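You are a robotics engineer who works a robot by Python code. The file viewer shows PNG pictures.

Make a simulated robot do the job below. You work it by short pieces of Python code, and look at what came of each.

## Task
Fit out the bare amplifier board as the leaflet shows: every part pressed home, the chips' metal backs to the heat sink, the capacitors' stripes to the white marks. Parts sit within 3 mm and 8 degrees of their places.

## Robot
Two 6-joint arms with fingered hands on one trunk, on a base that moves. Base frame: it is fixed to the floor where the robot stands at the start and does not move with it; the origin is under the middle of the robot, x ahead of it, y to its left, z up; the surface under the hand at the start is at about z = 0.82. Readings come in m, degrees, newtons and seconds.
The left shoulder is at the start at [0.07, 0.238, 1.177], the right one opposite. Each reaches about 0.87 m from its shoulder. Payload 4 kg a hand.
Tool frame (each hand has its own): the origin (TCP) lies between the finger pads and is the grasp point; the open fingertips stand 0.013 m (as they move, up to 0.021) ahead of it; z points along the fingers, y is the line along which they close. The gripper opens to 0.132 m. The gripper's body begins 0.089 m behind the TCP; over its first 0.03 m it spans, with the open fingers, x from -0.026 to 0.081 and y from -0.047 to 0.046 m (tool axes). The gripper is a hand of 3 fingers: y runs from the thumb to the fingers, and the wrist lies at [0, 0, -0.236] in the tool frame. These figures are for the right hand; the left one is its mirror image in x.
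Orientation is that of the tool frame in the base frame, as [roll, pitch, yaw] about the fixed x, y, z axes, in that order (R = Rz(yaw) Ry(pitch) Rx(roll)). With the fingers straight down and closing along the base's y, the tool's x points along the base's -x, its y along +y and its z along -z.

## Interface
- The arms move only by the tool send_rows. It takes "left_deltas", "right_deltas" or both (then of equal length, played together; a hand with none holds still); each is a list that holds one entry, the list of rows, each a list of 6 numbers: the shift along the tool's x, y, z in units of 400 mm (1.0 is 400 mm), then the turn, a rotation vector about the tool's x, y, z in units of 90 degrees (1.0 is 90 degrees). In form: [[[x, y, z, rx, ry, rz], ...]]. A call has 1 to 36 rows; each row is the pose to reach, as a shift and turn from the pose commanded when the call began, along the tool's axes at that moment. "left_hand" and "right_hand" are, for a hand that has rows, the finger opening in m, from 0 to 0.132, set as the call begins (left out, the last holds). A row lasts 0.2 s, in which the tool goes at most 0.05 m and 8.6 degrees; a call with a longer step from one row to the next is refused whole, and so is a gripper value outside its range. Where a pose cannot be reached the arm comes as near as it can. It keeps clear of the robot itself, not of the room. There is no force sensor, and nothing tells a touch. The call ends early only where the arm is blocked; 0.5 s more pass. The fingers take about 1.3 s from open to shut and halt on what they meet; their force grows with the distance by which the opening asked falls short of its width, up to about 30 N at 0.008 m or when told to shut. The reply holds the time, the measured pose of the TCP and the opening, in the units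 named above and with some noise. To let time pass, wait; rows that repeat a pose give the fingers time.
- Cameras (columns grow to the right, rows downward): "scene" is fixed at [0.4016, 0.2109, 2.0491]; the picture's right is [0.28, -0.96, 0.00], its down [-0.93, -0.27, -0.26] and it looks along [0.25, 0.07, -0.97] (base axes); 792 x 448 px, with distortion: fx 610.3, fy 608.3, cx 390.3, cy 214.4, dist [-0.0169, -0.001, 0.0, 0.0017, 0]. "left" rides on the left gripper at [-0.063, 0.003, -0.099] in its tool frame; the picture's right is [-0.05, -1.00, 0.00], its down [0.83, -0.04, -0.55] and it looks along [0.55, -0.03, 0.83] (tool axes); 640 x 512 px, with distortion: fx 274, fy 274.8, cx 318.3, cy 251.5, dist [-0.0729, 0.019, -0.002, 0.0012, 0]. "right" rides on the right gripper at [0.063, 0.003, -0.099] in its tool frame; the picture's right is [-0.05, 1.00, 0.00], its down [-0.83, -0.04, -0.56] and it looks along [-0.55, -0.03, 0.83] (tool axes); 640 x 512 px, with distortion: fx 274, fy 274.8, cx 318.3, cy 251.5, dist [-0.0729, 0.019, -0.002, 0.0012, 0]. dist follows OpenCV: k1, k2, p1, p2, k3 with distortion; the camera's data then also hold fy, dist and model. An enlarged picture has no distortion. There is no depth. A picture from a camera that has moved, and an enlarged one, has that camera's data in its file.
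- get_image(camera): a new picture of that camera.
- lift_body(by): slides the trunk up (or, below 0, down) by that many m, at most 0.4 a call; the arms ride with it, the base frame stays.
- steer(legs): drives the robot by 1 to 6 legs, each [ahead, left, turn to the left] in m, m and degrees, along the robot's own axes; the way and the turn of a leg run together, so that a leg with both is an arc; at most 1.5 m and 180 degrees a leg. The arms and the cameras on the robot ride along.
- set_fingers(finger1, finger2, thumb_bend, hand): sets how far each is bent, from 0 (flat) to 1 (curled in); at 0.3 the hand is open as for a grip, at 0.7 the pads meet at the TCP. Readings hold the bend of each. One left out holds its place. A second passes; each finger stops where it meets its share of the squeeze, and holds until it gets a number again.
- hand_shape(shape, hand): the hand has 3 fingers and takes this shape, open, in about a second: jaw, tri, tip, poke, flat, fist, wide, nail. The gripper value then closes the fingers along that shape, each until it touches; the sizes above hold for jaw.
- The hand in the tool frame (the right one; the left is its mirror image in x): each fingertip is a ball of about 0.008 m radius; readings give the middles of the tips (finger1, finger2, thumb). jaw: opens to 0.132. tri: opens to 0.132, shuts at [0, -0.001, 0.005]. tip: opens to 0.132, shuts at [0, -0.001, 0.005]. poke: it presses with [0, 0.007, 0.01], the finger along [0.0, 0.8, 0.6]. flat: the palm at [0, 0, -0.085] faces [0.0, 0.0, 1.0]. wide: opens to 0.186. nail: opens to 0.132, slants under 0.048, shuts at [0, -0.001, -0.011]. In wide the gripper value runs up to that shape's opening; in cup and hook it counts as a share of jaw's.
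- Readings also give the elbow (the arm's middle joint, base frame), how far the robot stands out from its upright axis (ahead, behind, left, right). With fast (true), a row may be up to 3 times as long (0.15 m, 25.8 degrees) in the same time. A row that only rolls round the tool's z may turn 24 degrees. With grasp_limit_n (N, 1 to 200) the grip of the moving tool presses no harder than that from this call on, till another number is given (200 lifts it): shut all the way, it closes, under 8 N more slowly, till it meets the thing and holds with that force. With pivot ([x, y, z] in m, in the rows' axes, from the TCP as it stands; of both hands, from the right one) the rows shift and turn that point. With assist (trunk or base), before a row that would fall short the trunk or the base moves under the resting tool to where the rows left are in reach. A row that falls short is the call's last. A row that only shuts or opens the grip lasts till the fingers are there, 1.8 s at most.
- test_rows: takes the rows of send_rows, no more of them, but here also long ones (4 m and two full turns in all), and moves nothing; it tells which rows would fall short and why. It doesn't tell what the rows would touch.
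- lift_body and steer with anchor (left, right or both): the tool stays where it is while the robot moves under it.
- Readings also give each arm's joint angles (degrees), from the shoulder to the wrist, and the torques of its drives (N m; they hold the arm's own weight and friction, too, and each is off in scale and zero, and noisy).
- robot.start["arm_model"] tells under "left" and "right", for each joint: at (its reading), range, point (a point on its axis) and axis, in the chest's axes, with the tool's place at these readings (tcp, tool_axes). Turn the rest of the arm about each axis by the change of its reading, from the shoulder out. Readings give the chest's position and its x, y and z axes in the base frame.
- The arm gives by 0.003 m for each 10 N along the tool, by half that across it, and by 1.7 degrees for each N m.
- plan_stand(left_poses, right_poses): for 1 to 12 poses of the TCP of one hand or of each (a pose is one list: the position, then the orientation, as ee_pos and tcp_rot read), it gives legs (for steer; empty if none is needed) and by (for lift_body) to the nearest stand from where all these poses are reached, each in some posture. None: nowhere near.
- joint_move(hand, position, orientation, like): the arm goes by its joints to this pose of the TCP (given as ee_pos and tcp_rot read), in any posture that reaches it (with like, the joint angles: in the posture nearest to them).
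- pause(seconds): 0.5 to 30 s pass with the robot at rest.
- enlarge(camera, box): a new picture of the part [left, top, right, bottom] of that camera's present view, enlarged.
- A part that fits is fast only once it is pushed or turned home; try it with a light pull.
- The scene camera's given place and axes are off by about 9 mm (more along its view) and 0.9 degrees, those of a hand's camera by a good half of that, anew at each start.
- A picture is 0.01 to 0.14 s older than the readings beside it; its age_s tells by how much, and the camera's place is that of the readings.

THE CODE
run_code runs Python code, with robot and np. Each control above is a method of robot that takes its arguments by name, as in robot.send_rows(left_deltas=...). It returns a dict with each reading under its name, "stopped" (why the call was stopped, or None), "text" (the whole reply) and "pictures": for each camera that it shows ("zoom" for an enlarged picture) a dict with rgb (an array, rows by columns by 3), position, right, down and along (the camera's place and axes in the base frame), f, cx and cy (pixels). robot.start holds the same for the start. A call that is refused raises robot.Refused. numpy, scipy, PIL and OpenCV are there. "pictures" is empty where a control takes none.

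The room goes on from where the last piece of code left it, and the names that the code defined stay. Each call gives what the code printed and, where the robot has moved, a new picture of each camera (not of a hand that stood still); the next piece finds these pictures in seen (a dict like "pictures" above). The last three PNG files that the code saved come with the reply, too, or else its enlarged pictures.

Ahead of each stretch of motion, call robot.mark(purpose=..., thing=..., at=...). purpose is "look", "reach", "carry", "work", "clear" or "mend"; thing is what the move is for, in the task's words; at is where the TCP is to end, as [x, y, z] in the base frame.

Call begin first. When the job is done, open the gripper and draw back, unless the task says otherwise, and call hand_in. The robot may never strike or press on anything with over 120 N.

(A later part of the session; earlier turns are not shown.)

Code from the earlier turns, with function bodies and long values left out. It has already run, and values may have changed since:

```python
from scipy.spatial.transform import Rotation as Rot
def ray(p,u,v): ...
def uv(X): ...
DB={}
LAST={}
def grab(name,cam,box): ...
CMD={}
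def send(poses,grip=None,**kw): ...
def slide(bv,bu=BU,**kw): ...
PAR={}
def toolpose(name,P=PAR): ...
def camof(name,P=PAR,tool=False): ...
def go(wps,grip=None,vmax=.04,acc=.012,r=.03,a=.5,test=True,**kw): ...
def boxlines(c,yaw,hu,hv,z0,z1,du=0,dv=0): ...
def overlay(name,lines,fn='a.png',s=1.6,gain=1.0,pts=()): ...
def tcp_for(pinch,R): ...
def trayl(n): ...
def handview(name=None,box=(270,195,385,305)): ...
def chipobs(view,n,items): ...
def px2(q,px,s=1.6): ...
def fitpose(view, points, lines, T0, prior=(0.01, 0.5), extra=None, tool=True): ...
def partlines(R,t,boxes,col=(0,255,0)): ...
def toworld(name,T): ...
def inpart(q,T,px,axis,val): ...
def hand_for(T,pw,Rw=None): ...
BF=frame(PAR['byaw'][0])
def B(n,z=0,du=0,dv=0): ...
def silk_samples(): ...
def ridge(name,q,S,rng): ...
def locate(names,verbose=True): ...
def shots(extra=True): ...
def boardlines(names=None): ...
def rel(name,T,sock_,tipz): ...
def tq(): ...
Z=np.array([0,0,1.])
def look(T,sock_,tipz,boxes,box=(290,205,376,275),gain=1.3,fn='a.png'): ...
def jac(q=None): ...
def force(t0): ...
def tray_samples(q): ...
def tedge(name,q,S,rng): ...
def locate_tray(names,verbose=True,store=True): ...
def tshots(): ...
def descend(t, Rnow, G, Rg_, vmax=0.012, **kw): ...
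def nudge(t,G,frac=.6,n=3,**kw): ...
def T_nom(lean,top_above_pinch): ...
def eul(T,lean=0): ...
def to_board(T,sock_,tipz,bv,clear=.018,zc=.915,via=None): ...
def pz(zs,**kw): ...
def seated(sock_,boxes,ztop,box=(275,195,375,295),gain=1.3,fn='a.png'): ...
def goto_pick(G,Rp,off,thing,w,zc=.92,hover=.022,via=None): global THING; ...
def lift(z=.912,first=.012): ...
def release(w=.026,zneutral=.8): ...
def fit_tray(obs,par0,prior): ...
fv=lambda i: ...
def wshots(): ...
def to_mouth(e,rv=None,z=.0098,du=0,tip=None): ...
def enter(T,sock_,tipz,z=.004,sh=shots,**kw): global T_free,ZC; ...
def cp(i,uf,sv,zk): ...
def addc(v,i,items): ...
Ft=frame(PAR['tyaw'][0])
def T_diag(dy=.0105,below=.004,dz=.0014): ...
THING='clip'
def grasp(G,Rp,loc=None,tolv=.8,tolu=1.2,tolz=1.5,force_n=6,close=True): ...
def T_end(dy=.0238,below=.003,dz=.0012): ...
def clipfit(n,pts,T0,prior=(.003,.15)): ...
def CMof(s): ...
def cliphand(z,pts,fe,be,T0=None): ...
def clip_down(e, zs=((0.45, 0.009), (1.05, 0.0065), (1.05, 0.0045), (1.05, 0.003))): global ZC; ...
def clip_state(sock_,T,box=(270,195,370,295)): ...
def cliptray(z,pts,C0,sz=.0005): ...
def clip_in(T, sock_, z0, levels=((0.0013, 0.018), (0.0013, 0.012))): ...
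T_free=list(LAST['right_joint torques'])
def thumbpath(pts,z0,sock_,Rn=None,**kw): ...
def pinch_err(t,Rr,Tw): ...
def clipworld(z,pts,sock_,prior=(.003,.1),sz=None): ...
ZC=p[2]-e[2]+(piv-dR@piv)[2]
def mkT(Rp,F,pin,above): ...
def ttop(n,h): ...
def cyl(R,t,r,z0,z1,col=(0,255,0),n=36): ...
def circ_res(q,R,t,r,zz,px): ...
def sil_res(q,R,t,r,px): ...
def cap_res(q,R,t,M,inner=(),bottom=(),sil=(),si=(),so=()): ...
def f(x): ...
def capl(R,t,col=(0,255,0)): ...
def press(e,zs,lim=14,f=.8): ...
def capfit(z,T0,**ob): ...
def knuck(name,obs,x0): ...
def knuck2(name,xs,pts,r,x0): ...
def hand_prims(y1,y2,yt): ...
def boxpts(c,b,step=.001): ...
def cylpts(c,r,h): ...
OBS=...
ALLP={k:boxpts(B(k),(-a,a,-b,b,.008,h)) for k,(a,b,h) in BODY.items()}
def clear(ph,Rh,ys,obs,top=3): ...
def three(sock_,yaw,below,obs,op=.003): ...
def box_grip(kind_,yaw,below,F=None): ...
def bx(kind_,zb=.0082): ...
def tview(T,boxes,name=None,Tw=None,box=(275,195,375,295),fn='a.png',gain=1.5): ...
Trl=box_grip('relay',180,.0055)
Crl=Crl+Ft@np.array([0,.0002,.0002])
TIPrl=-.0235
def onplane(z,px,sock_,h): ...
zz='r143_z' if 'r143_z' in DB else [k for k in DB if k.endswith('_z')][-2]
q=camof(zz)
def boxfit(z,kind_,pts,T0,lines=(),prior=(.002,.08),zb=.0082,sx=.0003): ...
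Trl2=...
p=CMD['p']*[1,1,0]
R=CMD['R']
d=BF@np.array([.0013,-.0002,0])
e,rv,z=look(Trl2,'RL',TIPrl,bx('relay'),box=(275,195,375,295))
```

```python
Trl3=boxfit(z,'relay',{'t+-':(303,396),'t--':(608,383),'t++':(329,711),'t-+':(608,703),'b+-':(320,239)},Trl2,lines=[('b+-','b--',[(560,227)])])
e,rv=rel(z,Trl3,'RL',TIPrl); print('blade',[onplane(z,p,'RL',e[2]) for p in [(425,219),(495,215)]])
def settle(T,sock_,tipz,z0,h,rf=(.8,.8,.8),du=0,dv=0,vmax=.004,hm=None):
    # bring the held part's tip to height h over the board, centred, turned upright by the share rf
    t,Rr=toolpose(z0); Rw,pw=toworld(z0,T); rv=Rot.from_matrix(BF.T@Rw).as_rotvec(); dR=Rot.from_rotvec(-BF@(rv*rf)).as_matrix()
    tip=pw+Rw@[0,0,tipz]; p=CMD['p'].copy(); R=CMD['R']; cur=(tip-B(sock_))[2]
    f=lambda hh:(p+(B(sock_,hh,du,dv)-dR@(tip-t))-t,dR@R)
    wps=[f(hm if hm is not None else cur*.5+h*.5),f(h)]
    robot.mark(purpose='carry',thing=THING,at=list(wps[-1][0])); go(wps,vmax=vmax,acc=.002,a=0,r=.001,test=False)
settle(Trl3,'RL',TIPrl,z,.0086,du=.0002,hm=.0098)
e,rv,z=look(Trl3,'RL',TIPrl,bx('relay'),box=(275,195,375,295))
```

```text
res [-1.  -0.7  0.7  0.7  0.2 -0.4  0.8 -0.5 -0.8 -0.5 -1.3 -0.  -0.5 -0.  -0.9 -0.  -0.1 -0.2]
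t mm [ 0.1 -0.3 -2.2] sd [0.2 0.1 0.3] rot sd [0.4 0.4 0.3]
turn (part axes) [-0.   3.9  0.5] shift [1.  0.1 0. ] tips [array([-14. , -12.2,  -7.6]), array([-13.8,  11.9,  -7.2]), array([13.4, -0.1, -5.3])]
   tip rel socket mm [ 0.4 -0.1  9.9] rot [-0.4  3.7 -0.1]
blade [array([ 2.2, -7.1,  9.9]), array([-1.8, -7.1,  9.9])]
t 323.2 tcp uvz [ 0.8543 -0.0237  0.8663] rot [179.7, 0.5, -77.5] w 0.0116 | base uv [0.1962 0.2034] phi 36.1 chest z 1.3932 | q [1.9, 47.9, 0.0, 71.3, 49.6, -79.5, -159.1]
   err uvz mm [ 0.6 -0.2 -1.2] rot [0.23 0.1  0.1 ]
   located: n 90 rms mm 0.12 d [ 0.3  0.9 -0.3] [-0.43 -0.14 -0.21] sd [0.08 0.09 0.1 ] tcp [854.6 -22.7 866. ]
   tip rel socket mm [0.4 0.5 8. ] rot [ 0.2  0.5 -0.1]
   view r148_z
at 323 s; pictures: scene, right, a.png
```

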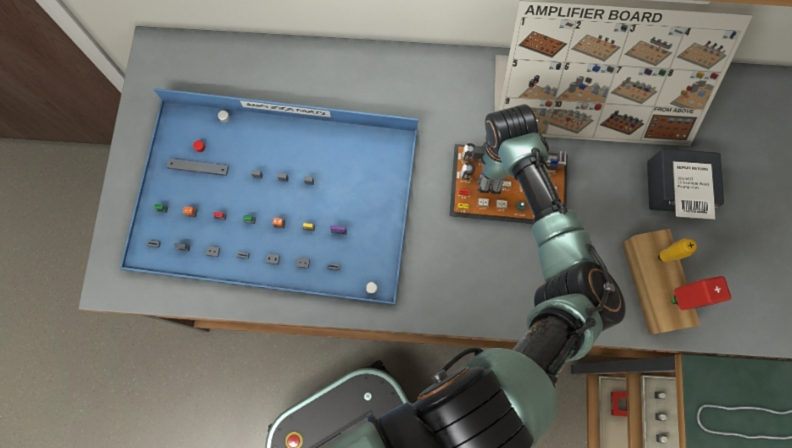

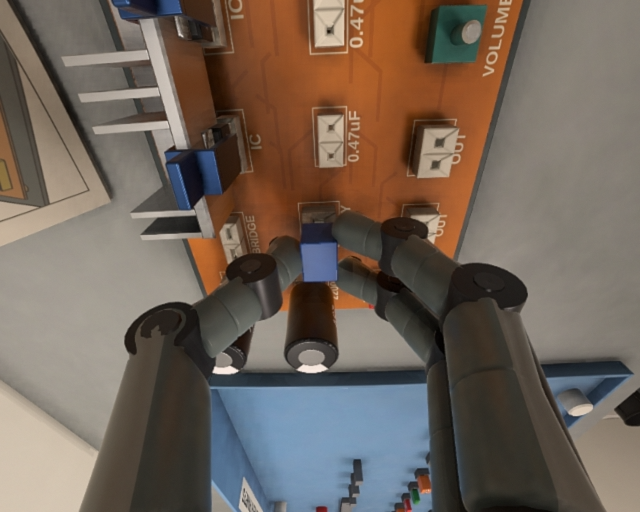

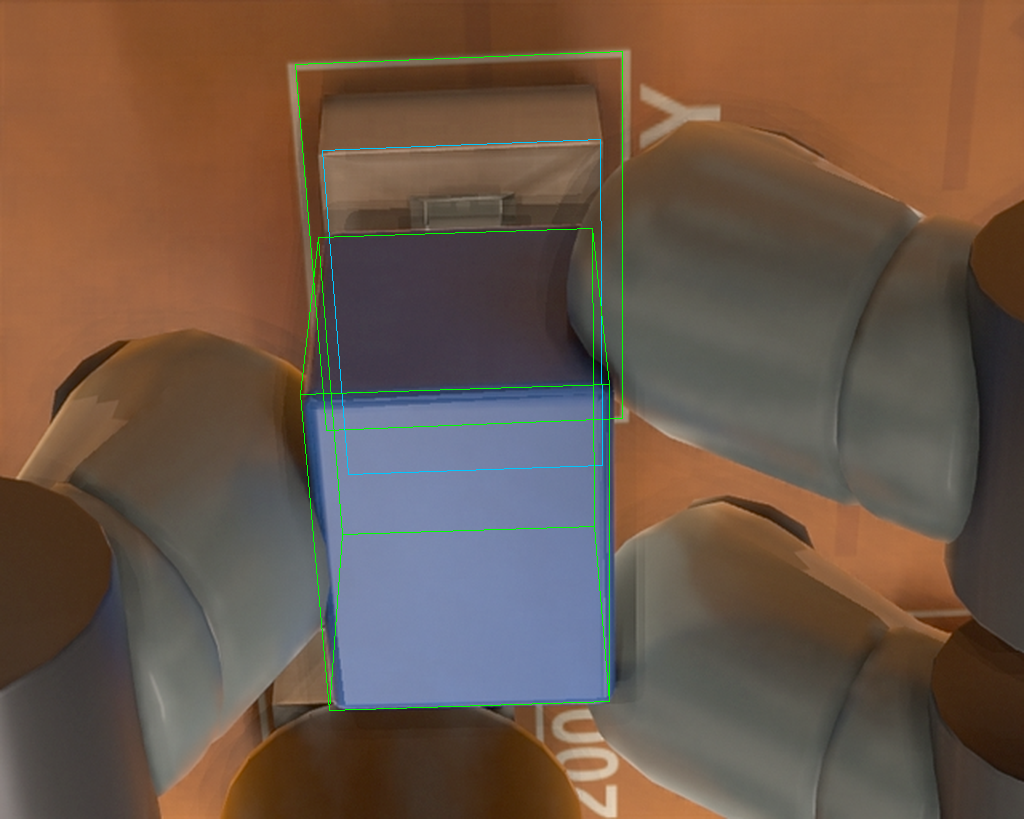

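```python
def inn(e,z=.003,f=.85,**kw):
    global T_free,ZC
    T_free=list(LAST['right_joint torques']); d=BF@np.array([-e[0],-e[1],0])*f; p=CMD['p']; R=CMD['R']; ZC=p[2]-e[2]
    rows=[(p+d,R)] if np.linalg.norm(d)>.0003 else []
    n=int(np.ceil((e[2]-z)/.0013)); rows+=[(p+d+Z*(z-e[2])*(k+1)/n,R) for k in range(n)]
    robot.mark(purpose='work',thing=THING,at=list(rows[-1][0])); send(rows,**kw); force(T_free)
inn(e*[.3,1,1],.003)
e,rv,z=look(Trl3,'RL',TIPrl,bx('relay'),box=(275,195,375,295))
```

```text
t 324.5 tcp uvz [ 0.8534 -0.0239  0.8639] rot [179.8, 0.6, -77.5] w 0.0116 | base uv [0.1962 0.2034] phi 36.1 chest z 1.3925 | q [2.0, 47.6, 0.0, 70.8, 49.4, -79.1, -159.4]
   err uvz mm [-0.3 -0.   1.3] rot [0.33 0.   0.1 ]
   hand pushes with uvz N [-0.3 -0.4 -5.2]
   located: n 88 rms mm 0.12 d [0.8 0.9 0. ] [-0.5  -0.2  -0.21] sd [0.08 0.09 0.11] tcp [854.1 -23.  863.9]
   tip rel socket mm [0.  0.3 5.9] rot [ 0.2  0.4 -0.1]
   view r149_z
at 325 s; pictures: scene, a.png
```

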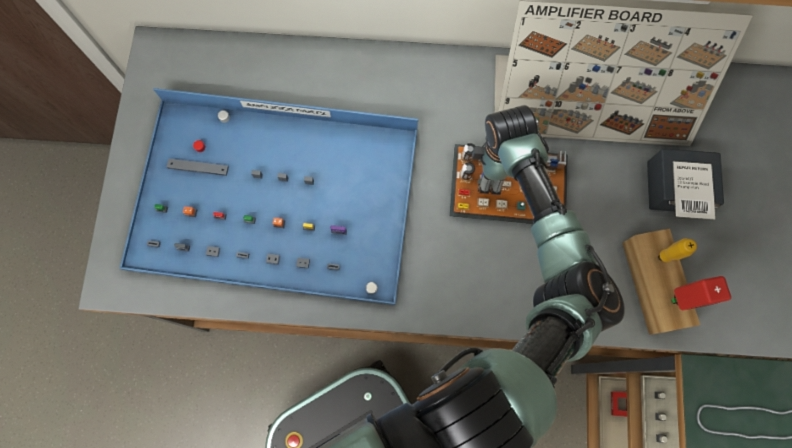

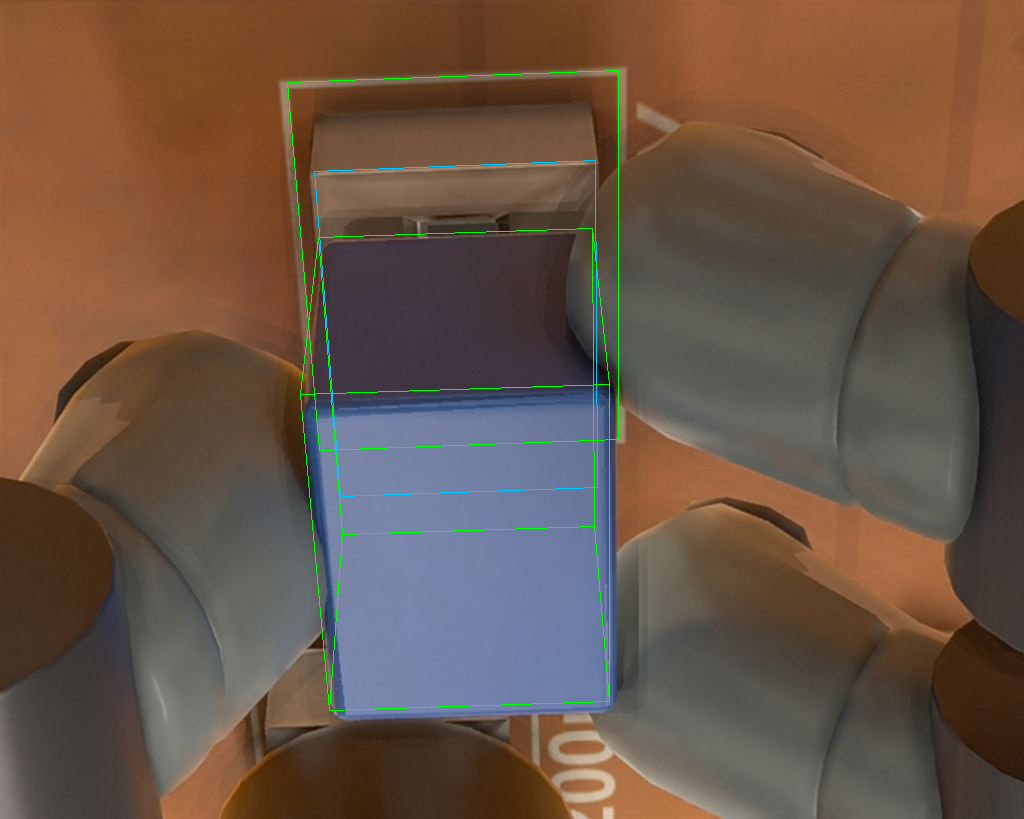

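```python
def home(T,sock_,tipz,kind_,ztop,box=(275,195,375,295),fn='a.png'):
    names=shots(); locate(names); e,rv=rel(names[0],T,sock_,tipz); z=names[0][:-1]+'z'; grab(z,'right',list(box))
    overlay(z,partlines(BF,B(sock_,ztop),bx(kind_),(255,0,255)),fn,gain=1.3); print('   view',z,'w',LAST['right_gripper_width']); return e,z
press(e,[1.7,.3,-1,-2.5,-4,-5.5,-6.5,-6.5],lim=13,f=.3)
e,z=home(Trl3,'RL',TIPrl,'relay',.0246)
```

```text
t 326.2 tcp uvz [ 0.8544 -0.0237  0.8584] rot [-179.9, 0.5, -77.5] w 0.0119 | base uv [0.1962 0.2034] phi 36.1 chest z 1.3944 | q [2.5, 46.8, 0.0, 69.5, 48.5, -78.4, -160.3]
   err uvz mm [0.8 0.3 5.3] rot [ 0.24 -0.3   0.1 ]
   hand pushes with uvz N [ -0.9  -0.8 -10.2]
   located: n 91 rms mm 0.09 d [-0.2  0.7 -0.6] [-0.45 -0.13 -0.18] sd [0.06 0.07 0.1 ] tcp [854.3 -23.  857.8]
   tip rel socket mm [ 0.3  0.2 -0.2] rot [ 0.2  0.1 -0. ]
   view r150_z w 0.0119
at 326 s; pictures: scene, right, a.png
```

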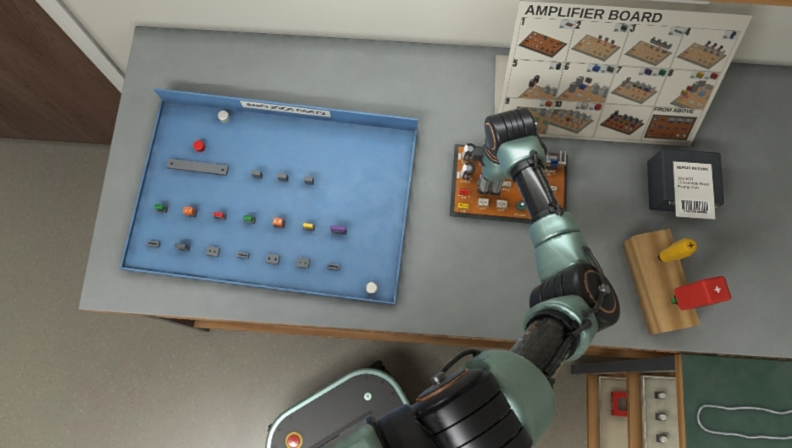

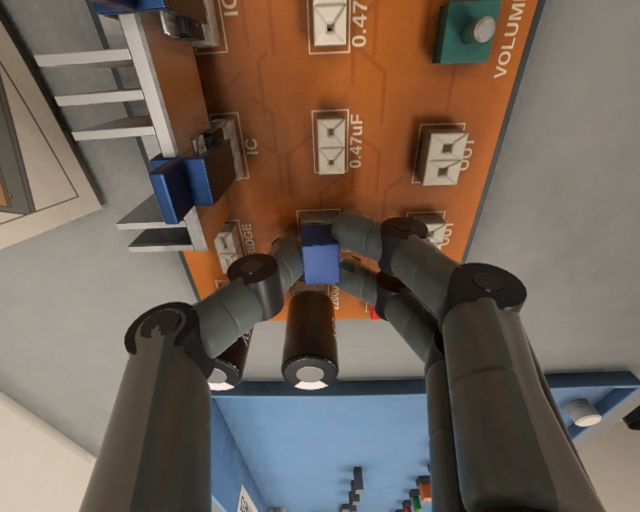

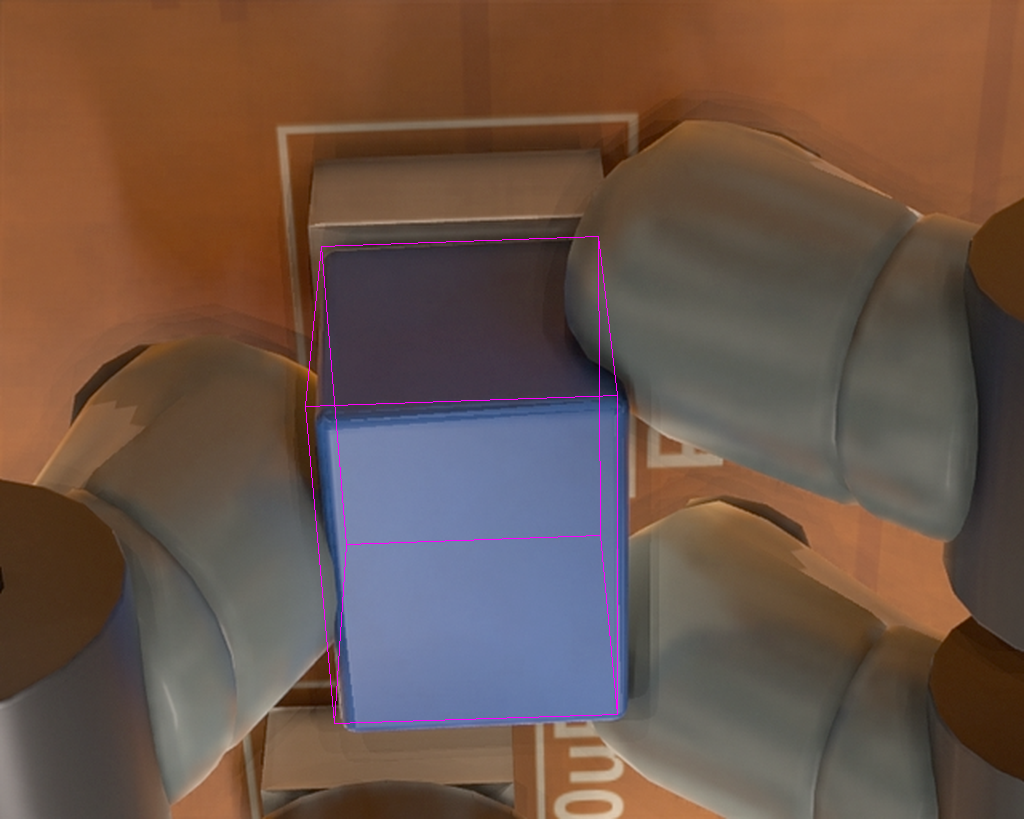

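```python
pz([-4,-1.5,.5,2,3.2,3.6])
e,z=home(Trl3,'RL',TIPrl,'relay',.0246)
```

```text
t 327.8 tcp uvz [ 0.8552 -0.0236  0.8591] rot [179.7, 0.6, -77.6] w 0.0108 | base uv [0.1962 0.2034] phi 36.1 chest z 1.3942 | q [2.2, 47.3, 0.0, 70.2, 49.2, -78.9, -159.8]
   err uvz mm [ 1.6  0.3 -4.1] rot [0.33 0.1  0.  ]
   hand pushes with uvz N [ 0.8 -3.1  4.7]
   located: n 90 rms mm 0.13 d [-0.8  0.2  0.4] [-0.42 -0.08 -0.16] sd [0.07 0.08 0.11] tcp [854.4 -23.5 859.5]
   tip rel socket mm [ 0.3 -0.2  1.5] rot [ 0.3  0.6 -0.1]
   view r151_z w 0.0108
at 328 s; pictures: scene, a.png
```

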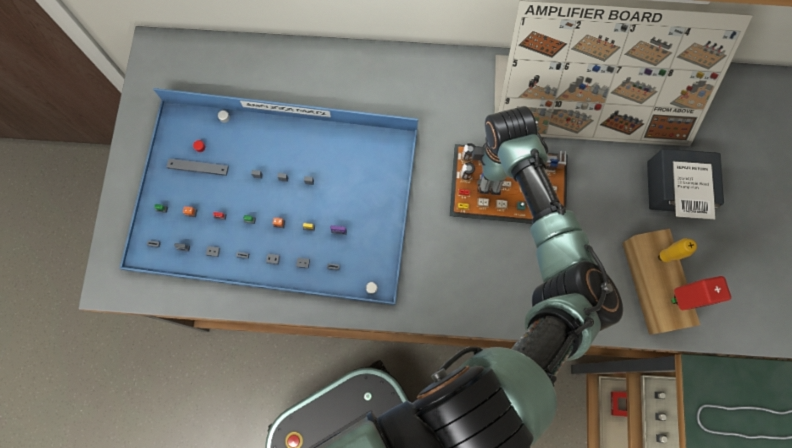

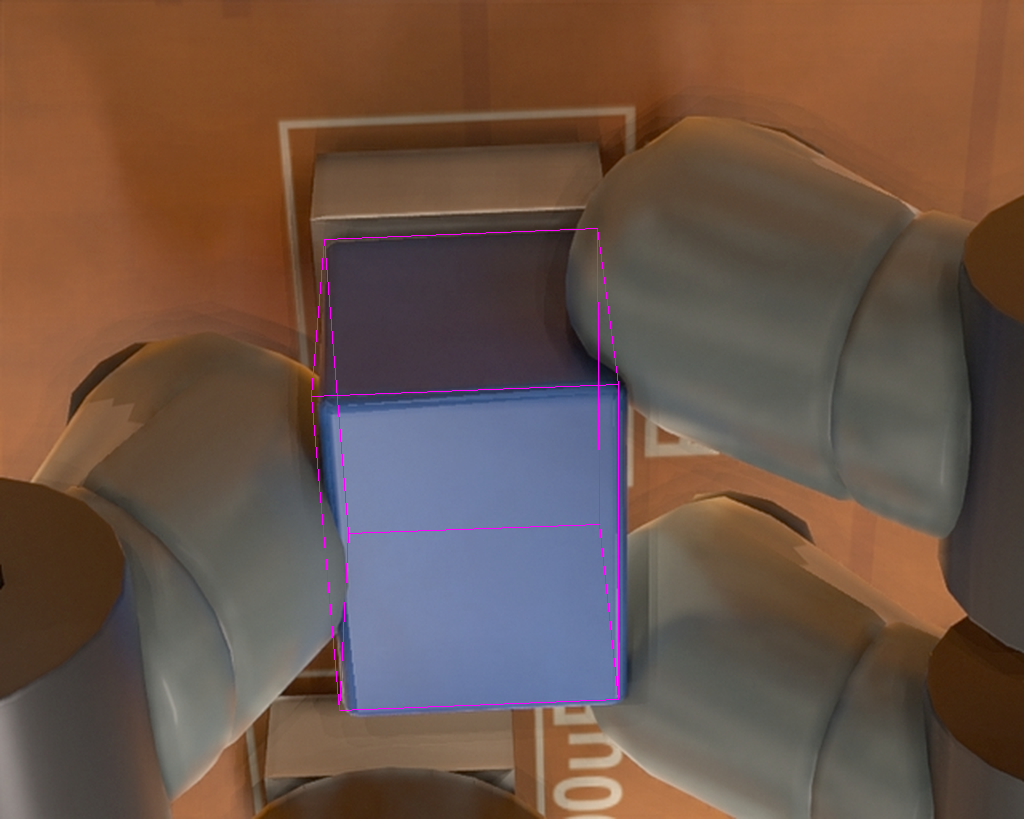

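```python
release(w=.023,zneutral=1.0)
Tbr=box_grip('bridge',180,.0055); Cbr=ttop('bridge',PAR['b_bridge'][2]); G,Rp=hand_for(Tbr,Cbr,Ft); print(uv(G))
goto_pick(G,Rp,.05,'bridge',.018,zc=.92,hover=.02)
t,Rr=locate_tray(tshots()); z=tview(Tbr,bx('bridge'),Tw=(Ft,Cbr),box=(265,175,385,295))
```

```text
t 328.8 tcp uvz [ 0.8547 -0.0231  0.8589] rot [179.6, 0.6, -77.6] w 0.0216 | base uv [0.1962 0.2034] phi 36.1 chest z 1.3943 | q [2.2, 47.2, 0.0, 70.0, 49.0, -78.7, -160.0]
   err uvz mm [ 1.1  0.8 -1.7] rot [0.33 0.2  0.  ]
[0.6513 0.5809 0.8491]
t 332.5 tcp uvz [0.6519 0.2534 0.9216] rot [177.2, -0.1, -80.2] w 0.0218 | base uv [0.1962 0.2034] phi 36.1 chest z 1.3934 | q [0.3, -0.9, 0.0, 110.5, 0.9, -112.9, -142.2]
   err uvz mm [ 0.6 -0.   1.6] rot [-0.1   0.13 -0.12]
t 335.3 tcp uvz [0.6528 0.5789 0.9209] rot [177.3, -0.2, -80.1] w 0.0218 | base uv [0.1992 0.5279] phi 35.9 chest z 1.3944 | q [0.3, -0.9, 0.0, 110.5, 0.9, -112.9, -142.2]
t 337.1 tcp uvz [0.6503 0.5817 0.8704] rot [177.3, -0.2, -80.1] w 0.0176 | base uv [0.1992 0.5279] phi 35.9 chest z 1.3939 | q [-1.3, -1.4, 0.0, 102.8, 0.3, -103.6, -142.5]
   err uvz mm [-1.   0.7  1.3] rot [-0.2   0.03 -0.02]
   tray: n 36 rms mm 0.1 d [-0.4  0.6 -1.1] [ 0.05  0.03 -0.17] sd [0.11 0.18 0.29] tcp [649.9 582.3 869.3]
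at 337 s; pictures: scene, right, left, a.png
```

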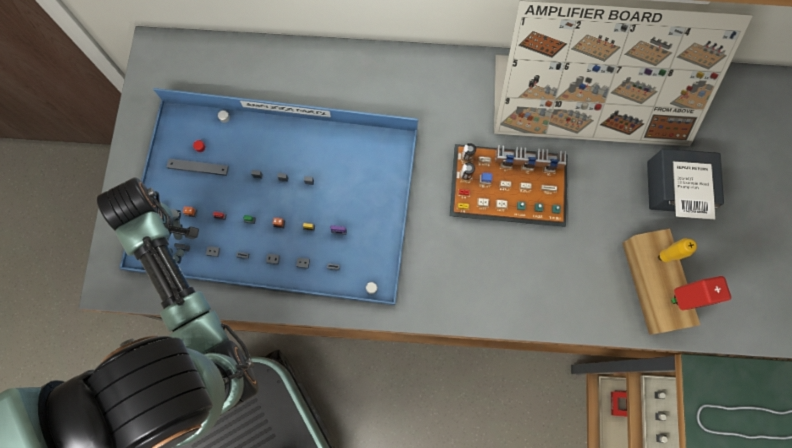

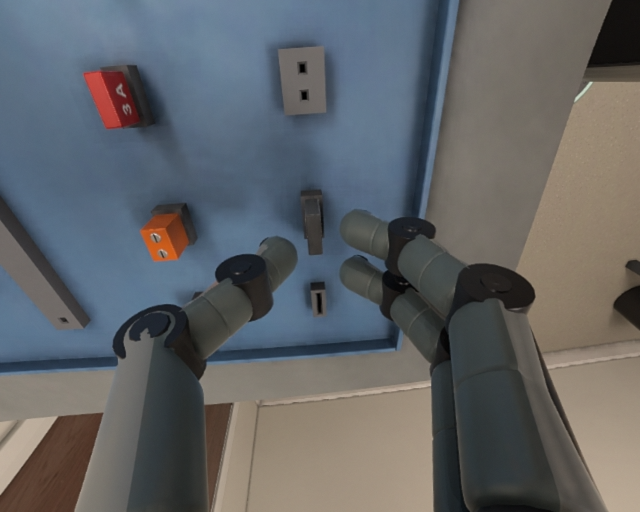

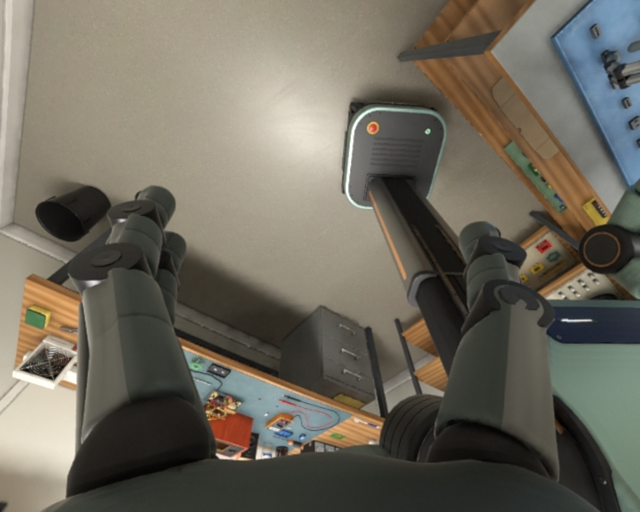

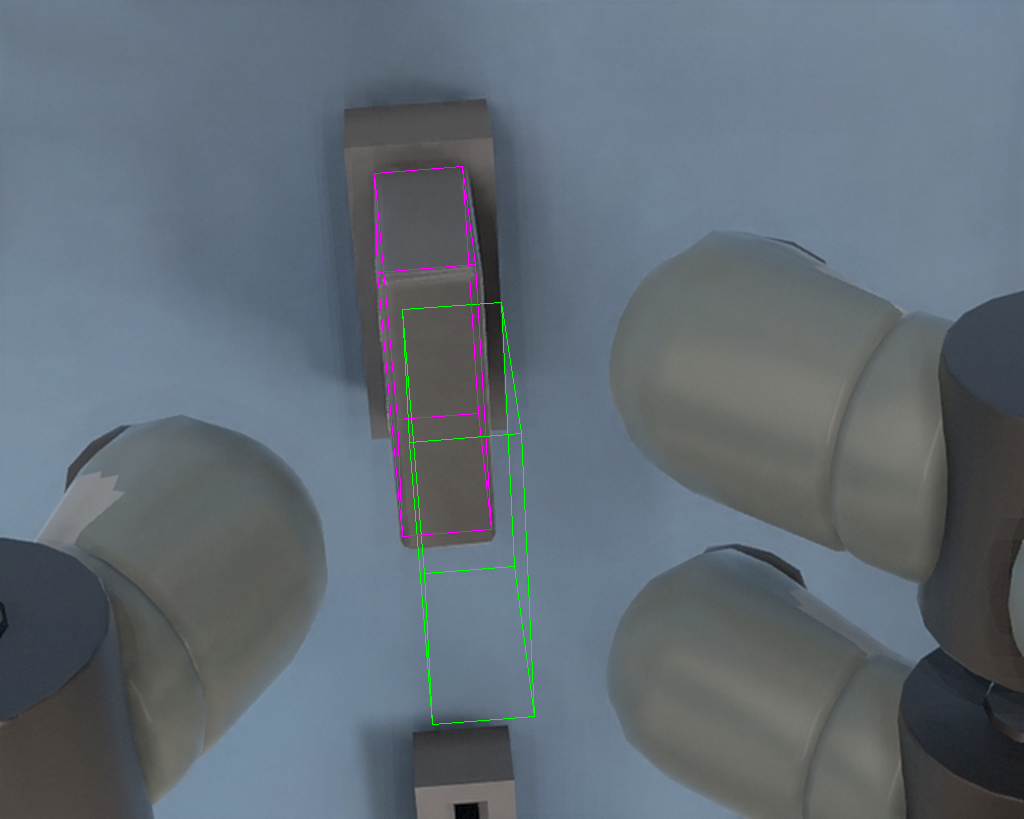

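```python
PAR['b_bridge']=np.array([.0034,.0109,.0254]); Cbr=ttop('bridge',.0254)+Ft@np.array([0,.0003,0]); G,Rp=hand_for(Tbr,Cbr,Ft)
grasp(G,Rp,close=False,tolv=.7,tolu=1.3); z=tview(Tbr,bx('bridge'),Tw=(Ft,Cbr))
```

```text
tray: n 37 rms mm 0.11 d [-0.4  0.6 -1. ] [ 0.03  0.04 -0.15] sd [0.11 0.18 0.31] tcp [649.9 582.3 869.4]
t 338.2 tcp uvz [0.6516 0.5802 0.8492] rot [177.3, -0.2, -80.1] w 0.0176 | base uv [0.1992 0.5279] phi 35.9 chest z 1.3939 | q [-1.5, -0.9, 0.0, 99.2, 0.8, -99.9, -142.4]
   err uvz mm [-1.1  0.3  0.1] rot [-0.2   0.03 -0.02]
   tray: n 33 rms mm 0.1 d [-0.4  0.6 -0.8] [ 0.06  0.03 -0.19] sd [0.09 0.16 0.28] tcp [651.2 580.8 848.4]
   off [-0.  -0.4 -0.9]
at 338 s; pictures: scene, right, a.png
```

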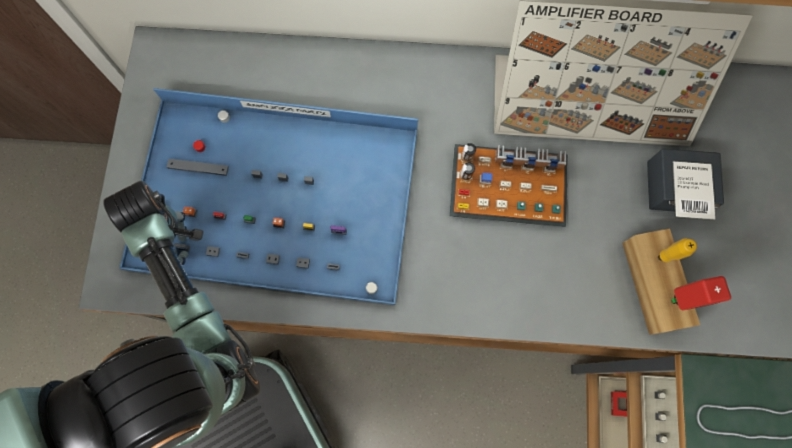

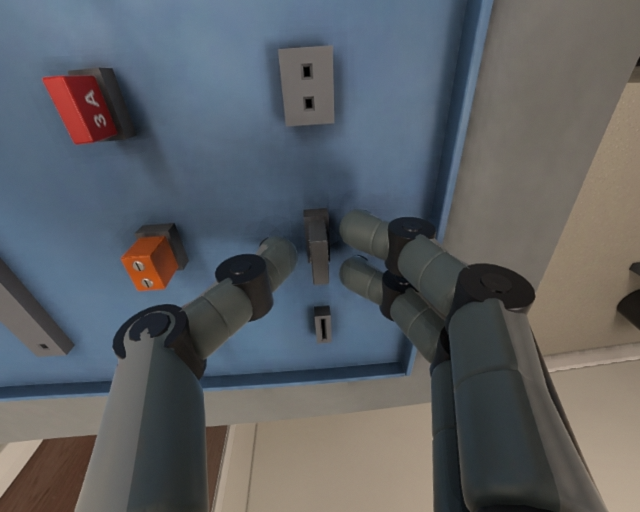

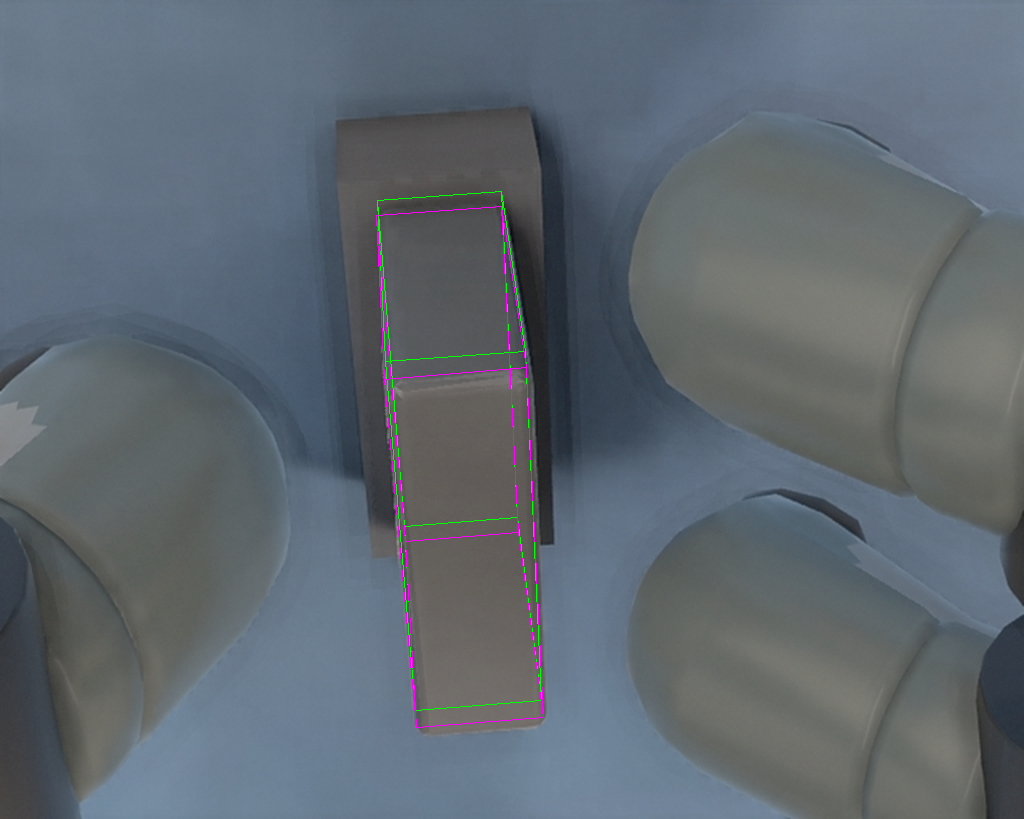

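```python
p=CMD['p']+Ft@np.array([0,.0008,.0008]); send([(p,CMD['R'])]); send([(p,CMD['R'])],grip=0.0,grasp_limit_n=7); tq()
z=handview(box=(275,195,375,295)); overlay(z,partlines(*toworld(z,Tbr),bx('bridge')),'b.png',gain=1.5)
lift(.92)
TIPbr=-.0248
if LAST['right_gripper_width']>.001:
    ph,Rh=hand_for(Tbr,B('BR',.008+.021-TIPbr,-.001,.001)); robot.mark(purpose='carry',thing=THING,at=list(ph)); slide(.16)
    go([(ph*[1,1,0]+Z*.925,Rh),(ph,Rh)],vmax=.04,acc=.006,r=.012,a=0)
    e,rv,z=look(Tbr,'BR',TIPbr,bx('bridge'),box=(275,195,375,295))
```

```text
t 338.5 tcp uvz [0.6517 0.58   0.8493] rot [177.3, -0.2, -80.1] w 0.0176 | base uv [0.1992 0.5279] phi 35.9 chest z 1.3939 | q [-1.5, -0.9, 0.0, 99.3, 0.8, -99.9, -142.4]
   err uvz mm [-1.  -0.6 -0.6] rot [-0.2   0.03 -0.02]
t 339.7 tcp uvz [0.6519 0.5802 0.8492] rot [177.3, -0.2, -80.1] w 0.0034 | base uv [0.1992 0.5279] phi 35.9 chest z 1.3939 | q [-1.5, -0.9, 0.0, 99.2, 0.8, -99.9, -142.4]
   err uvz mm [-0.8 -0.5 -0.7] rot [-0.2   0.03 -0.02]
   torques [6.4, -1.03, -0.44, 5.52, -0.05, -0.09, 0.05] tips [[0.0122, 0.0104, 0.0054], [-0.012, 0.0104, 0.0046], [-0.0003, -0.0101, 0.0042]]
t 341.9 tcp uvz [0.6511 0.5801 0.9211] rot [177.4, -0.2, -80.1] w 0.0034 | base uv [0.1992 0.5279] phi 35.9 chest z 1.3939 | q [0.5, -1.4, 0.0, 110.2, 0.3, -112.8, -142.4]
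   err uvz mm [-1.6 -0.6  1.1] rot [-0.2  -0.07 -0.02]
   torques [7.01, -0.5, -0.29, 5.28, -0.01, -0.22, 0.08] tips [[0.0122, 0.0104, 0.0054], [-0.012, 0.0104, 0.0046], [-0.0003, -0.0101, 0.0042]]
t 344.8 tcp uvz [0.6483 0.2188 0.921 ] rot [177.2, 0.3, -79.9] w 0.0034 | base uv [0.1938 0.1599] phi 36.3 chest z 1.3944 | q [0.4, -1.3, 0.0, 110.3, 0.6, -112.8, -142.3]
t 349.1 tcp uvz [ 0.898  -0.0179  0.891 ] rot [177.3, 0.0, -78.4] w 0.0036 | base uv [0.1938 0.1599] phi 36.3 chest z 1.3933 | q [19.6, 40.8, 0.0, 59.2, 38.9, -88.2, -163.6]
   err uvz mm [0.8 0.3 1.2] rot [-0.    0.03  0.23]
   located: n 85 rms mm 0.13 d [-0.9  0.3 -0.1] [-0.1  -0.01 -0.09] sd [0.13 0.17 0.22] tcp [897.1 -17.7 890.9]
   tip rel socket mm [-1.1  1.6 30.1] rot [-0.1  0.   0.1]
   view r156_z
at 349 s; pictures: scene, right, left, b.png, a.png
```

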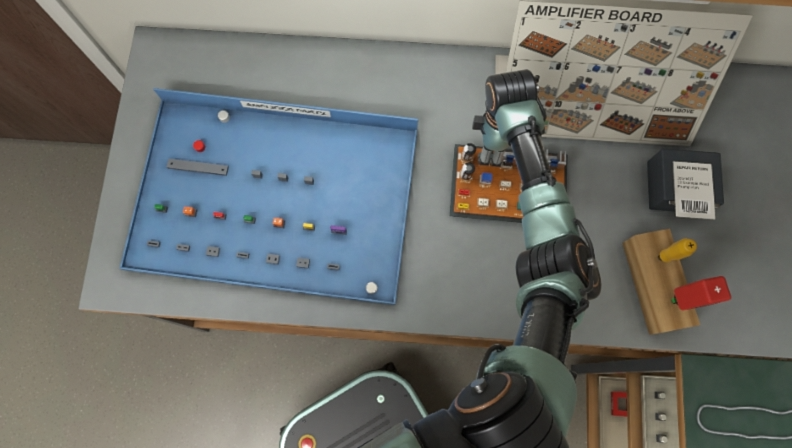

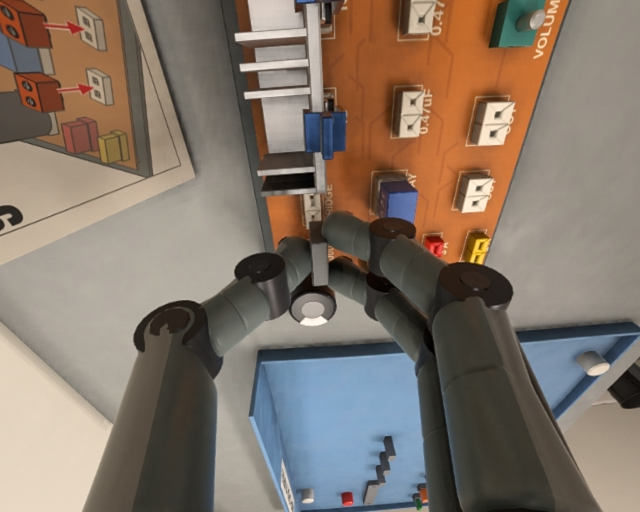

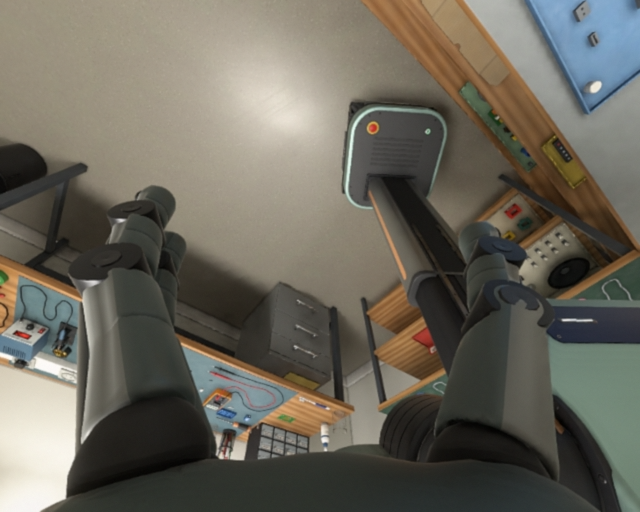

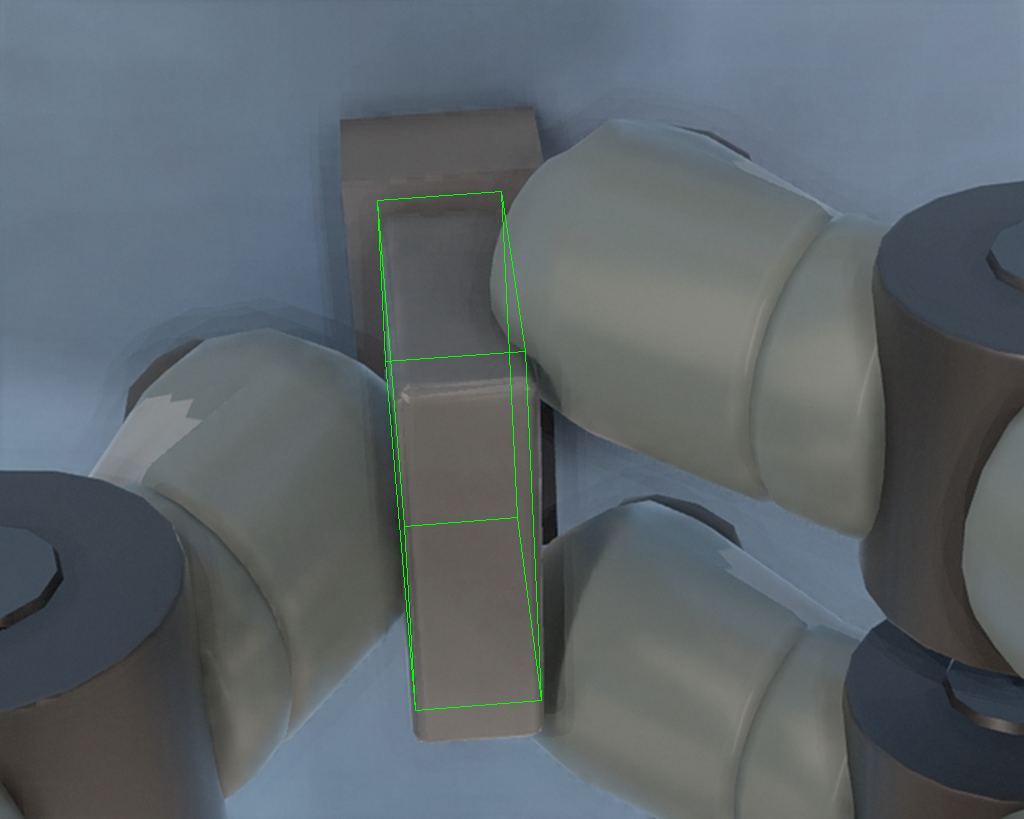

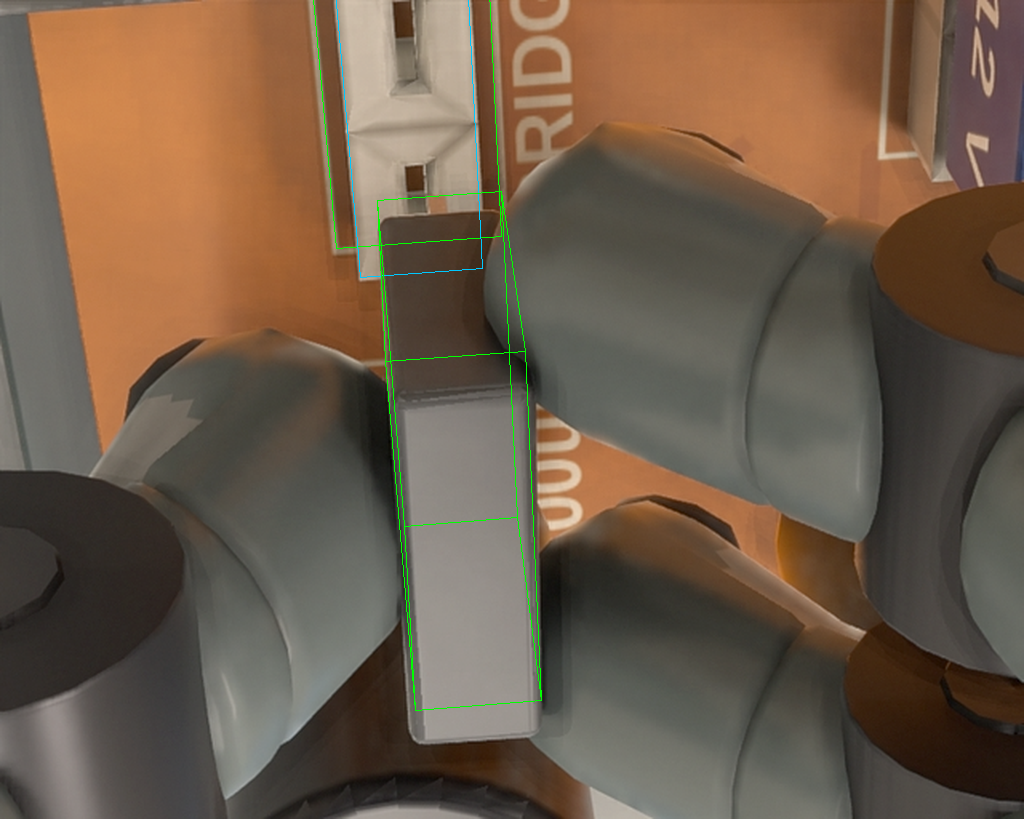

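```python
def boxfit(z,kind_,pts,T0,lines=(),prior=(.002,.08),zb=.0082,sx=.0003,dz=None,sz=.0004):
    a,b,h=PAR['b_'+kind_]; C=lambda k:((a if k[1]=='+' else -a),(b if k[2]=='+' else -b),(0 if k[0]=='t' else zb-h))
    def ex(R,t): return ([(t[0]-T0[1][0])/sx] if sx else [])+([((T0[0].T@(t-T0[1]))[2]-dz)/sz] if dz is not None else [])
    T=fitpose(z,[(C(k),px) for k,px in pts.items()],[(C(k1),C(k2),px) for k1,k2,pp in lines for px in pp],T0,prior=prior,extra=ex)
    print('turn (part axes)',np.degrees(Rot.from_matrix(T0[0].T@T[0]).as_rotvec()).round(1),'shift',(T0[0].T@(T[1]-T0[1])*1000).round(1),'tips',[(T[0].T@(np.array(x)-T[1])*1000).round(1) for x in LAST['right_fingertips']])
    return T
Tbr2=boxfit(z,'bridge',{'t+-':(392,392),'t--':(535,383),'t++':(411,745),'t-+':(541,738),'b+-':(379,218),'b--':(503,209)},Tbr,sx=None,dz=.0012)
e,rv=rel(z,Tbr2,'BR',TIPbr); print('blade',[onplane(z,p,'BR',e[2]) for p in [(428,198),(444,197)]],'holes',[onplane(z,p,'BR',.008) for p in [(391,97),(431,94),(396,165),(435,161)]])
ph,Rh=hand_for(Tbr2,B('BR',.0258)); O_=dict(OBS,RL=ALLP['RL']); print(clear(ph,Rh,(.0104,.0104,-.0101),O_),clear(ph,Rh,(.0135,.0135,-.0135),O_))
overlay(z,partlines(*toworld(z,Tbr2),bx('bridge')),'a.png',gain=1.3)
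```

```text
res [-0.1  0.1  0.1  0.2  0.2 -1.7 -0.5 -2.5 -0.5  1.3  0.7  2.  -0.1  0.  -1.3  0.2  0.2  0.3  3.5]
t mm [-0.1  0.  -3.3] sd [0.2 0.1 0.3] rot sd [0.3 0.3 0.3]
turn (part axes) [-0.8 -0.8 -1.3] shift [0.  0.1 2.6] tips [array([-10.6, -12.4,  -8.2]), array([-9.4, 11.3, -7.4]), array([ 9.7,  0.5, -8.1])]
   tip rel socket mm [-0.7  1.3 32.7] rot [-0.9 -0.8 -1.2]
blade [array([-0.5, -6.7, 32.7]), array([-1.4, -6.7, 32.7])] holes [array([ 1.2, -2.1,  8. ]), array([-1.5, -2.1,  8. ]), array([1.3, 3. , 8. ]), array([-1.4,  2.9,  8. ])]
[(np.float64(1.9), 'sink', 'f1 tip'), (np.float64(4.3), 'CP2', 'f2 dip'), (np.float64(5.3), 'RL', 'f1 mid')] [(np.float64(3.6), 'sink', 'f1 tip'), (np.float64(3.9), 'RL', 'f1 mid'), (np.float64(4.0), 'CP2', 'f2 dip')]
at 349 s; pictures: a.png
```

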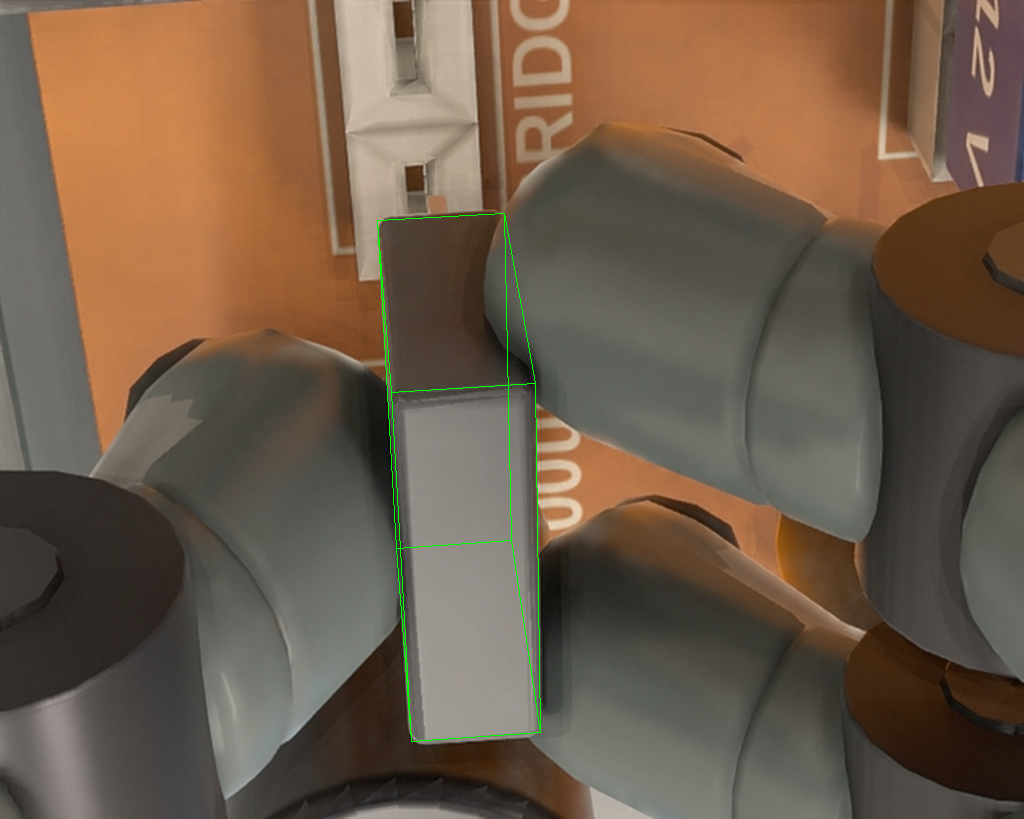

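```python
PAR['b_bridge']=np.array([.0034,.01085,.0261]); TIPbr=-.0253
Tbr2=boxfit(z,'bridge',{'t+-':(392,392),'t--':(535,383),'t++':(411,745),'t-+':(541,738),'b+-':(379,218),'b--':(503,209)},Tbr,sx=None,dz=.0016)
e,rv=rel(z,Tbr2,'BR',TIPbr); print('blade',[onplane(z,p,'BR',e[2]) for p in [(428,198),(444,197)]])
ph,Rh=hand_for(Tbr2,B('BR',.0263)); print(clear(ph,Rh,(.0104,.0104,-.0101),O_))
settle(Tbr2,'BR',TIPbr,z,.0115,du=-.0003,dv=.0005,vmax=.007,hm=.026)
e,rv,z=look(Tbr2,'BR',TIPbr,bx('bridge'),box=(275,195,375,295))
```

```text
res [-0.   0.1 -0.   0.2  0.3 -1.  -0.4 -1.7 -0.3  0.6  0.4  1.4 -0.1  0.  -1.2  0.2 -0.   0.3  2.2]
t mm [-0.2  0.  -3.2] sd [0.2 0.1 0.3] rot sd [0.3 0.3 0.3]
turn (part axes) [ 0.1 -0.7 -1.4] shift [0.  0.2 2.5] tips [array([-10.5, -12.7,  -7.9]), array([-9.4, 11. , -7.5]), array([ 9.7,  0.3, -8. ])]
   tip rel socket mm [-0.7  1.8 32.1] rot [-0.  -0.7 -1.2]
blade [array([-0.5, -6.4, 32.1]), array([-1.4, -6.4, 32.1])]
[(np.float64(1.7), 'sink', 'f1 tip'), (np.float64(4.3), 'CP2', 'f2 dip'), (np.float64(5.7), 'RL', 'f2 dip')]
t 351.0 tcp uvz [ 0.8975 -0.0194  0.8703] rot [176.8, -0.1, -77.7] w 0.0036 | base uv [0.1938 0.1599] phi 36.3 chest z 1.3933 | q [21.4, 38.9, 0.0, 53.7, 36.8, -85.4, -166.7]
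   err uvz mm [-0.3  0.1  1. ] rot [-0.14 -0.02 -0.05]
   located: n 51 rms mm 0.09 d [-1.1  0.7 -1.2] [-0.04  0.03 -0.12] sd [0.11 0.12 0.24] tcp [896.4 -18.8 869.1]
   tip rel socket mm [-1.7  0.7 10.3] rot [-0.1 -0.2 -0.5]
   view r157_z
at 351 s; pictures: scene, right, a.png
```

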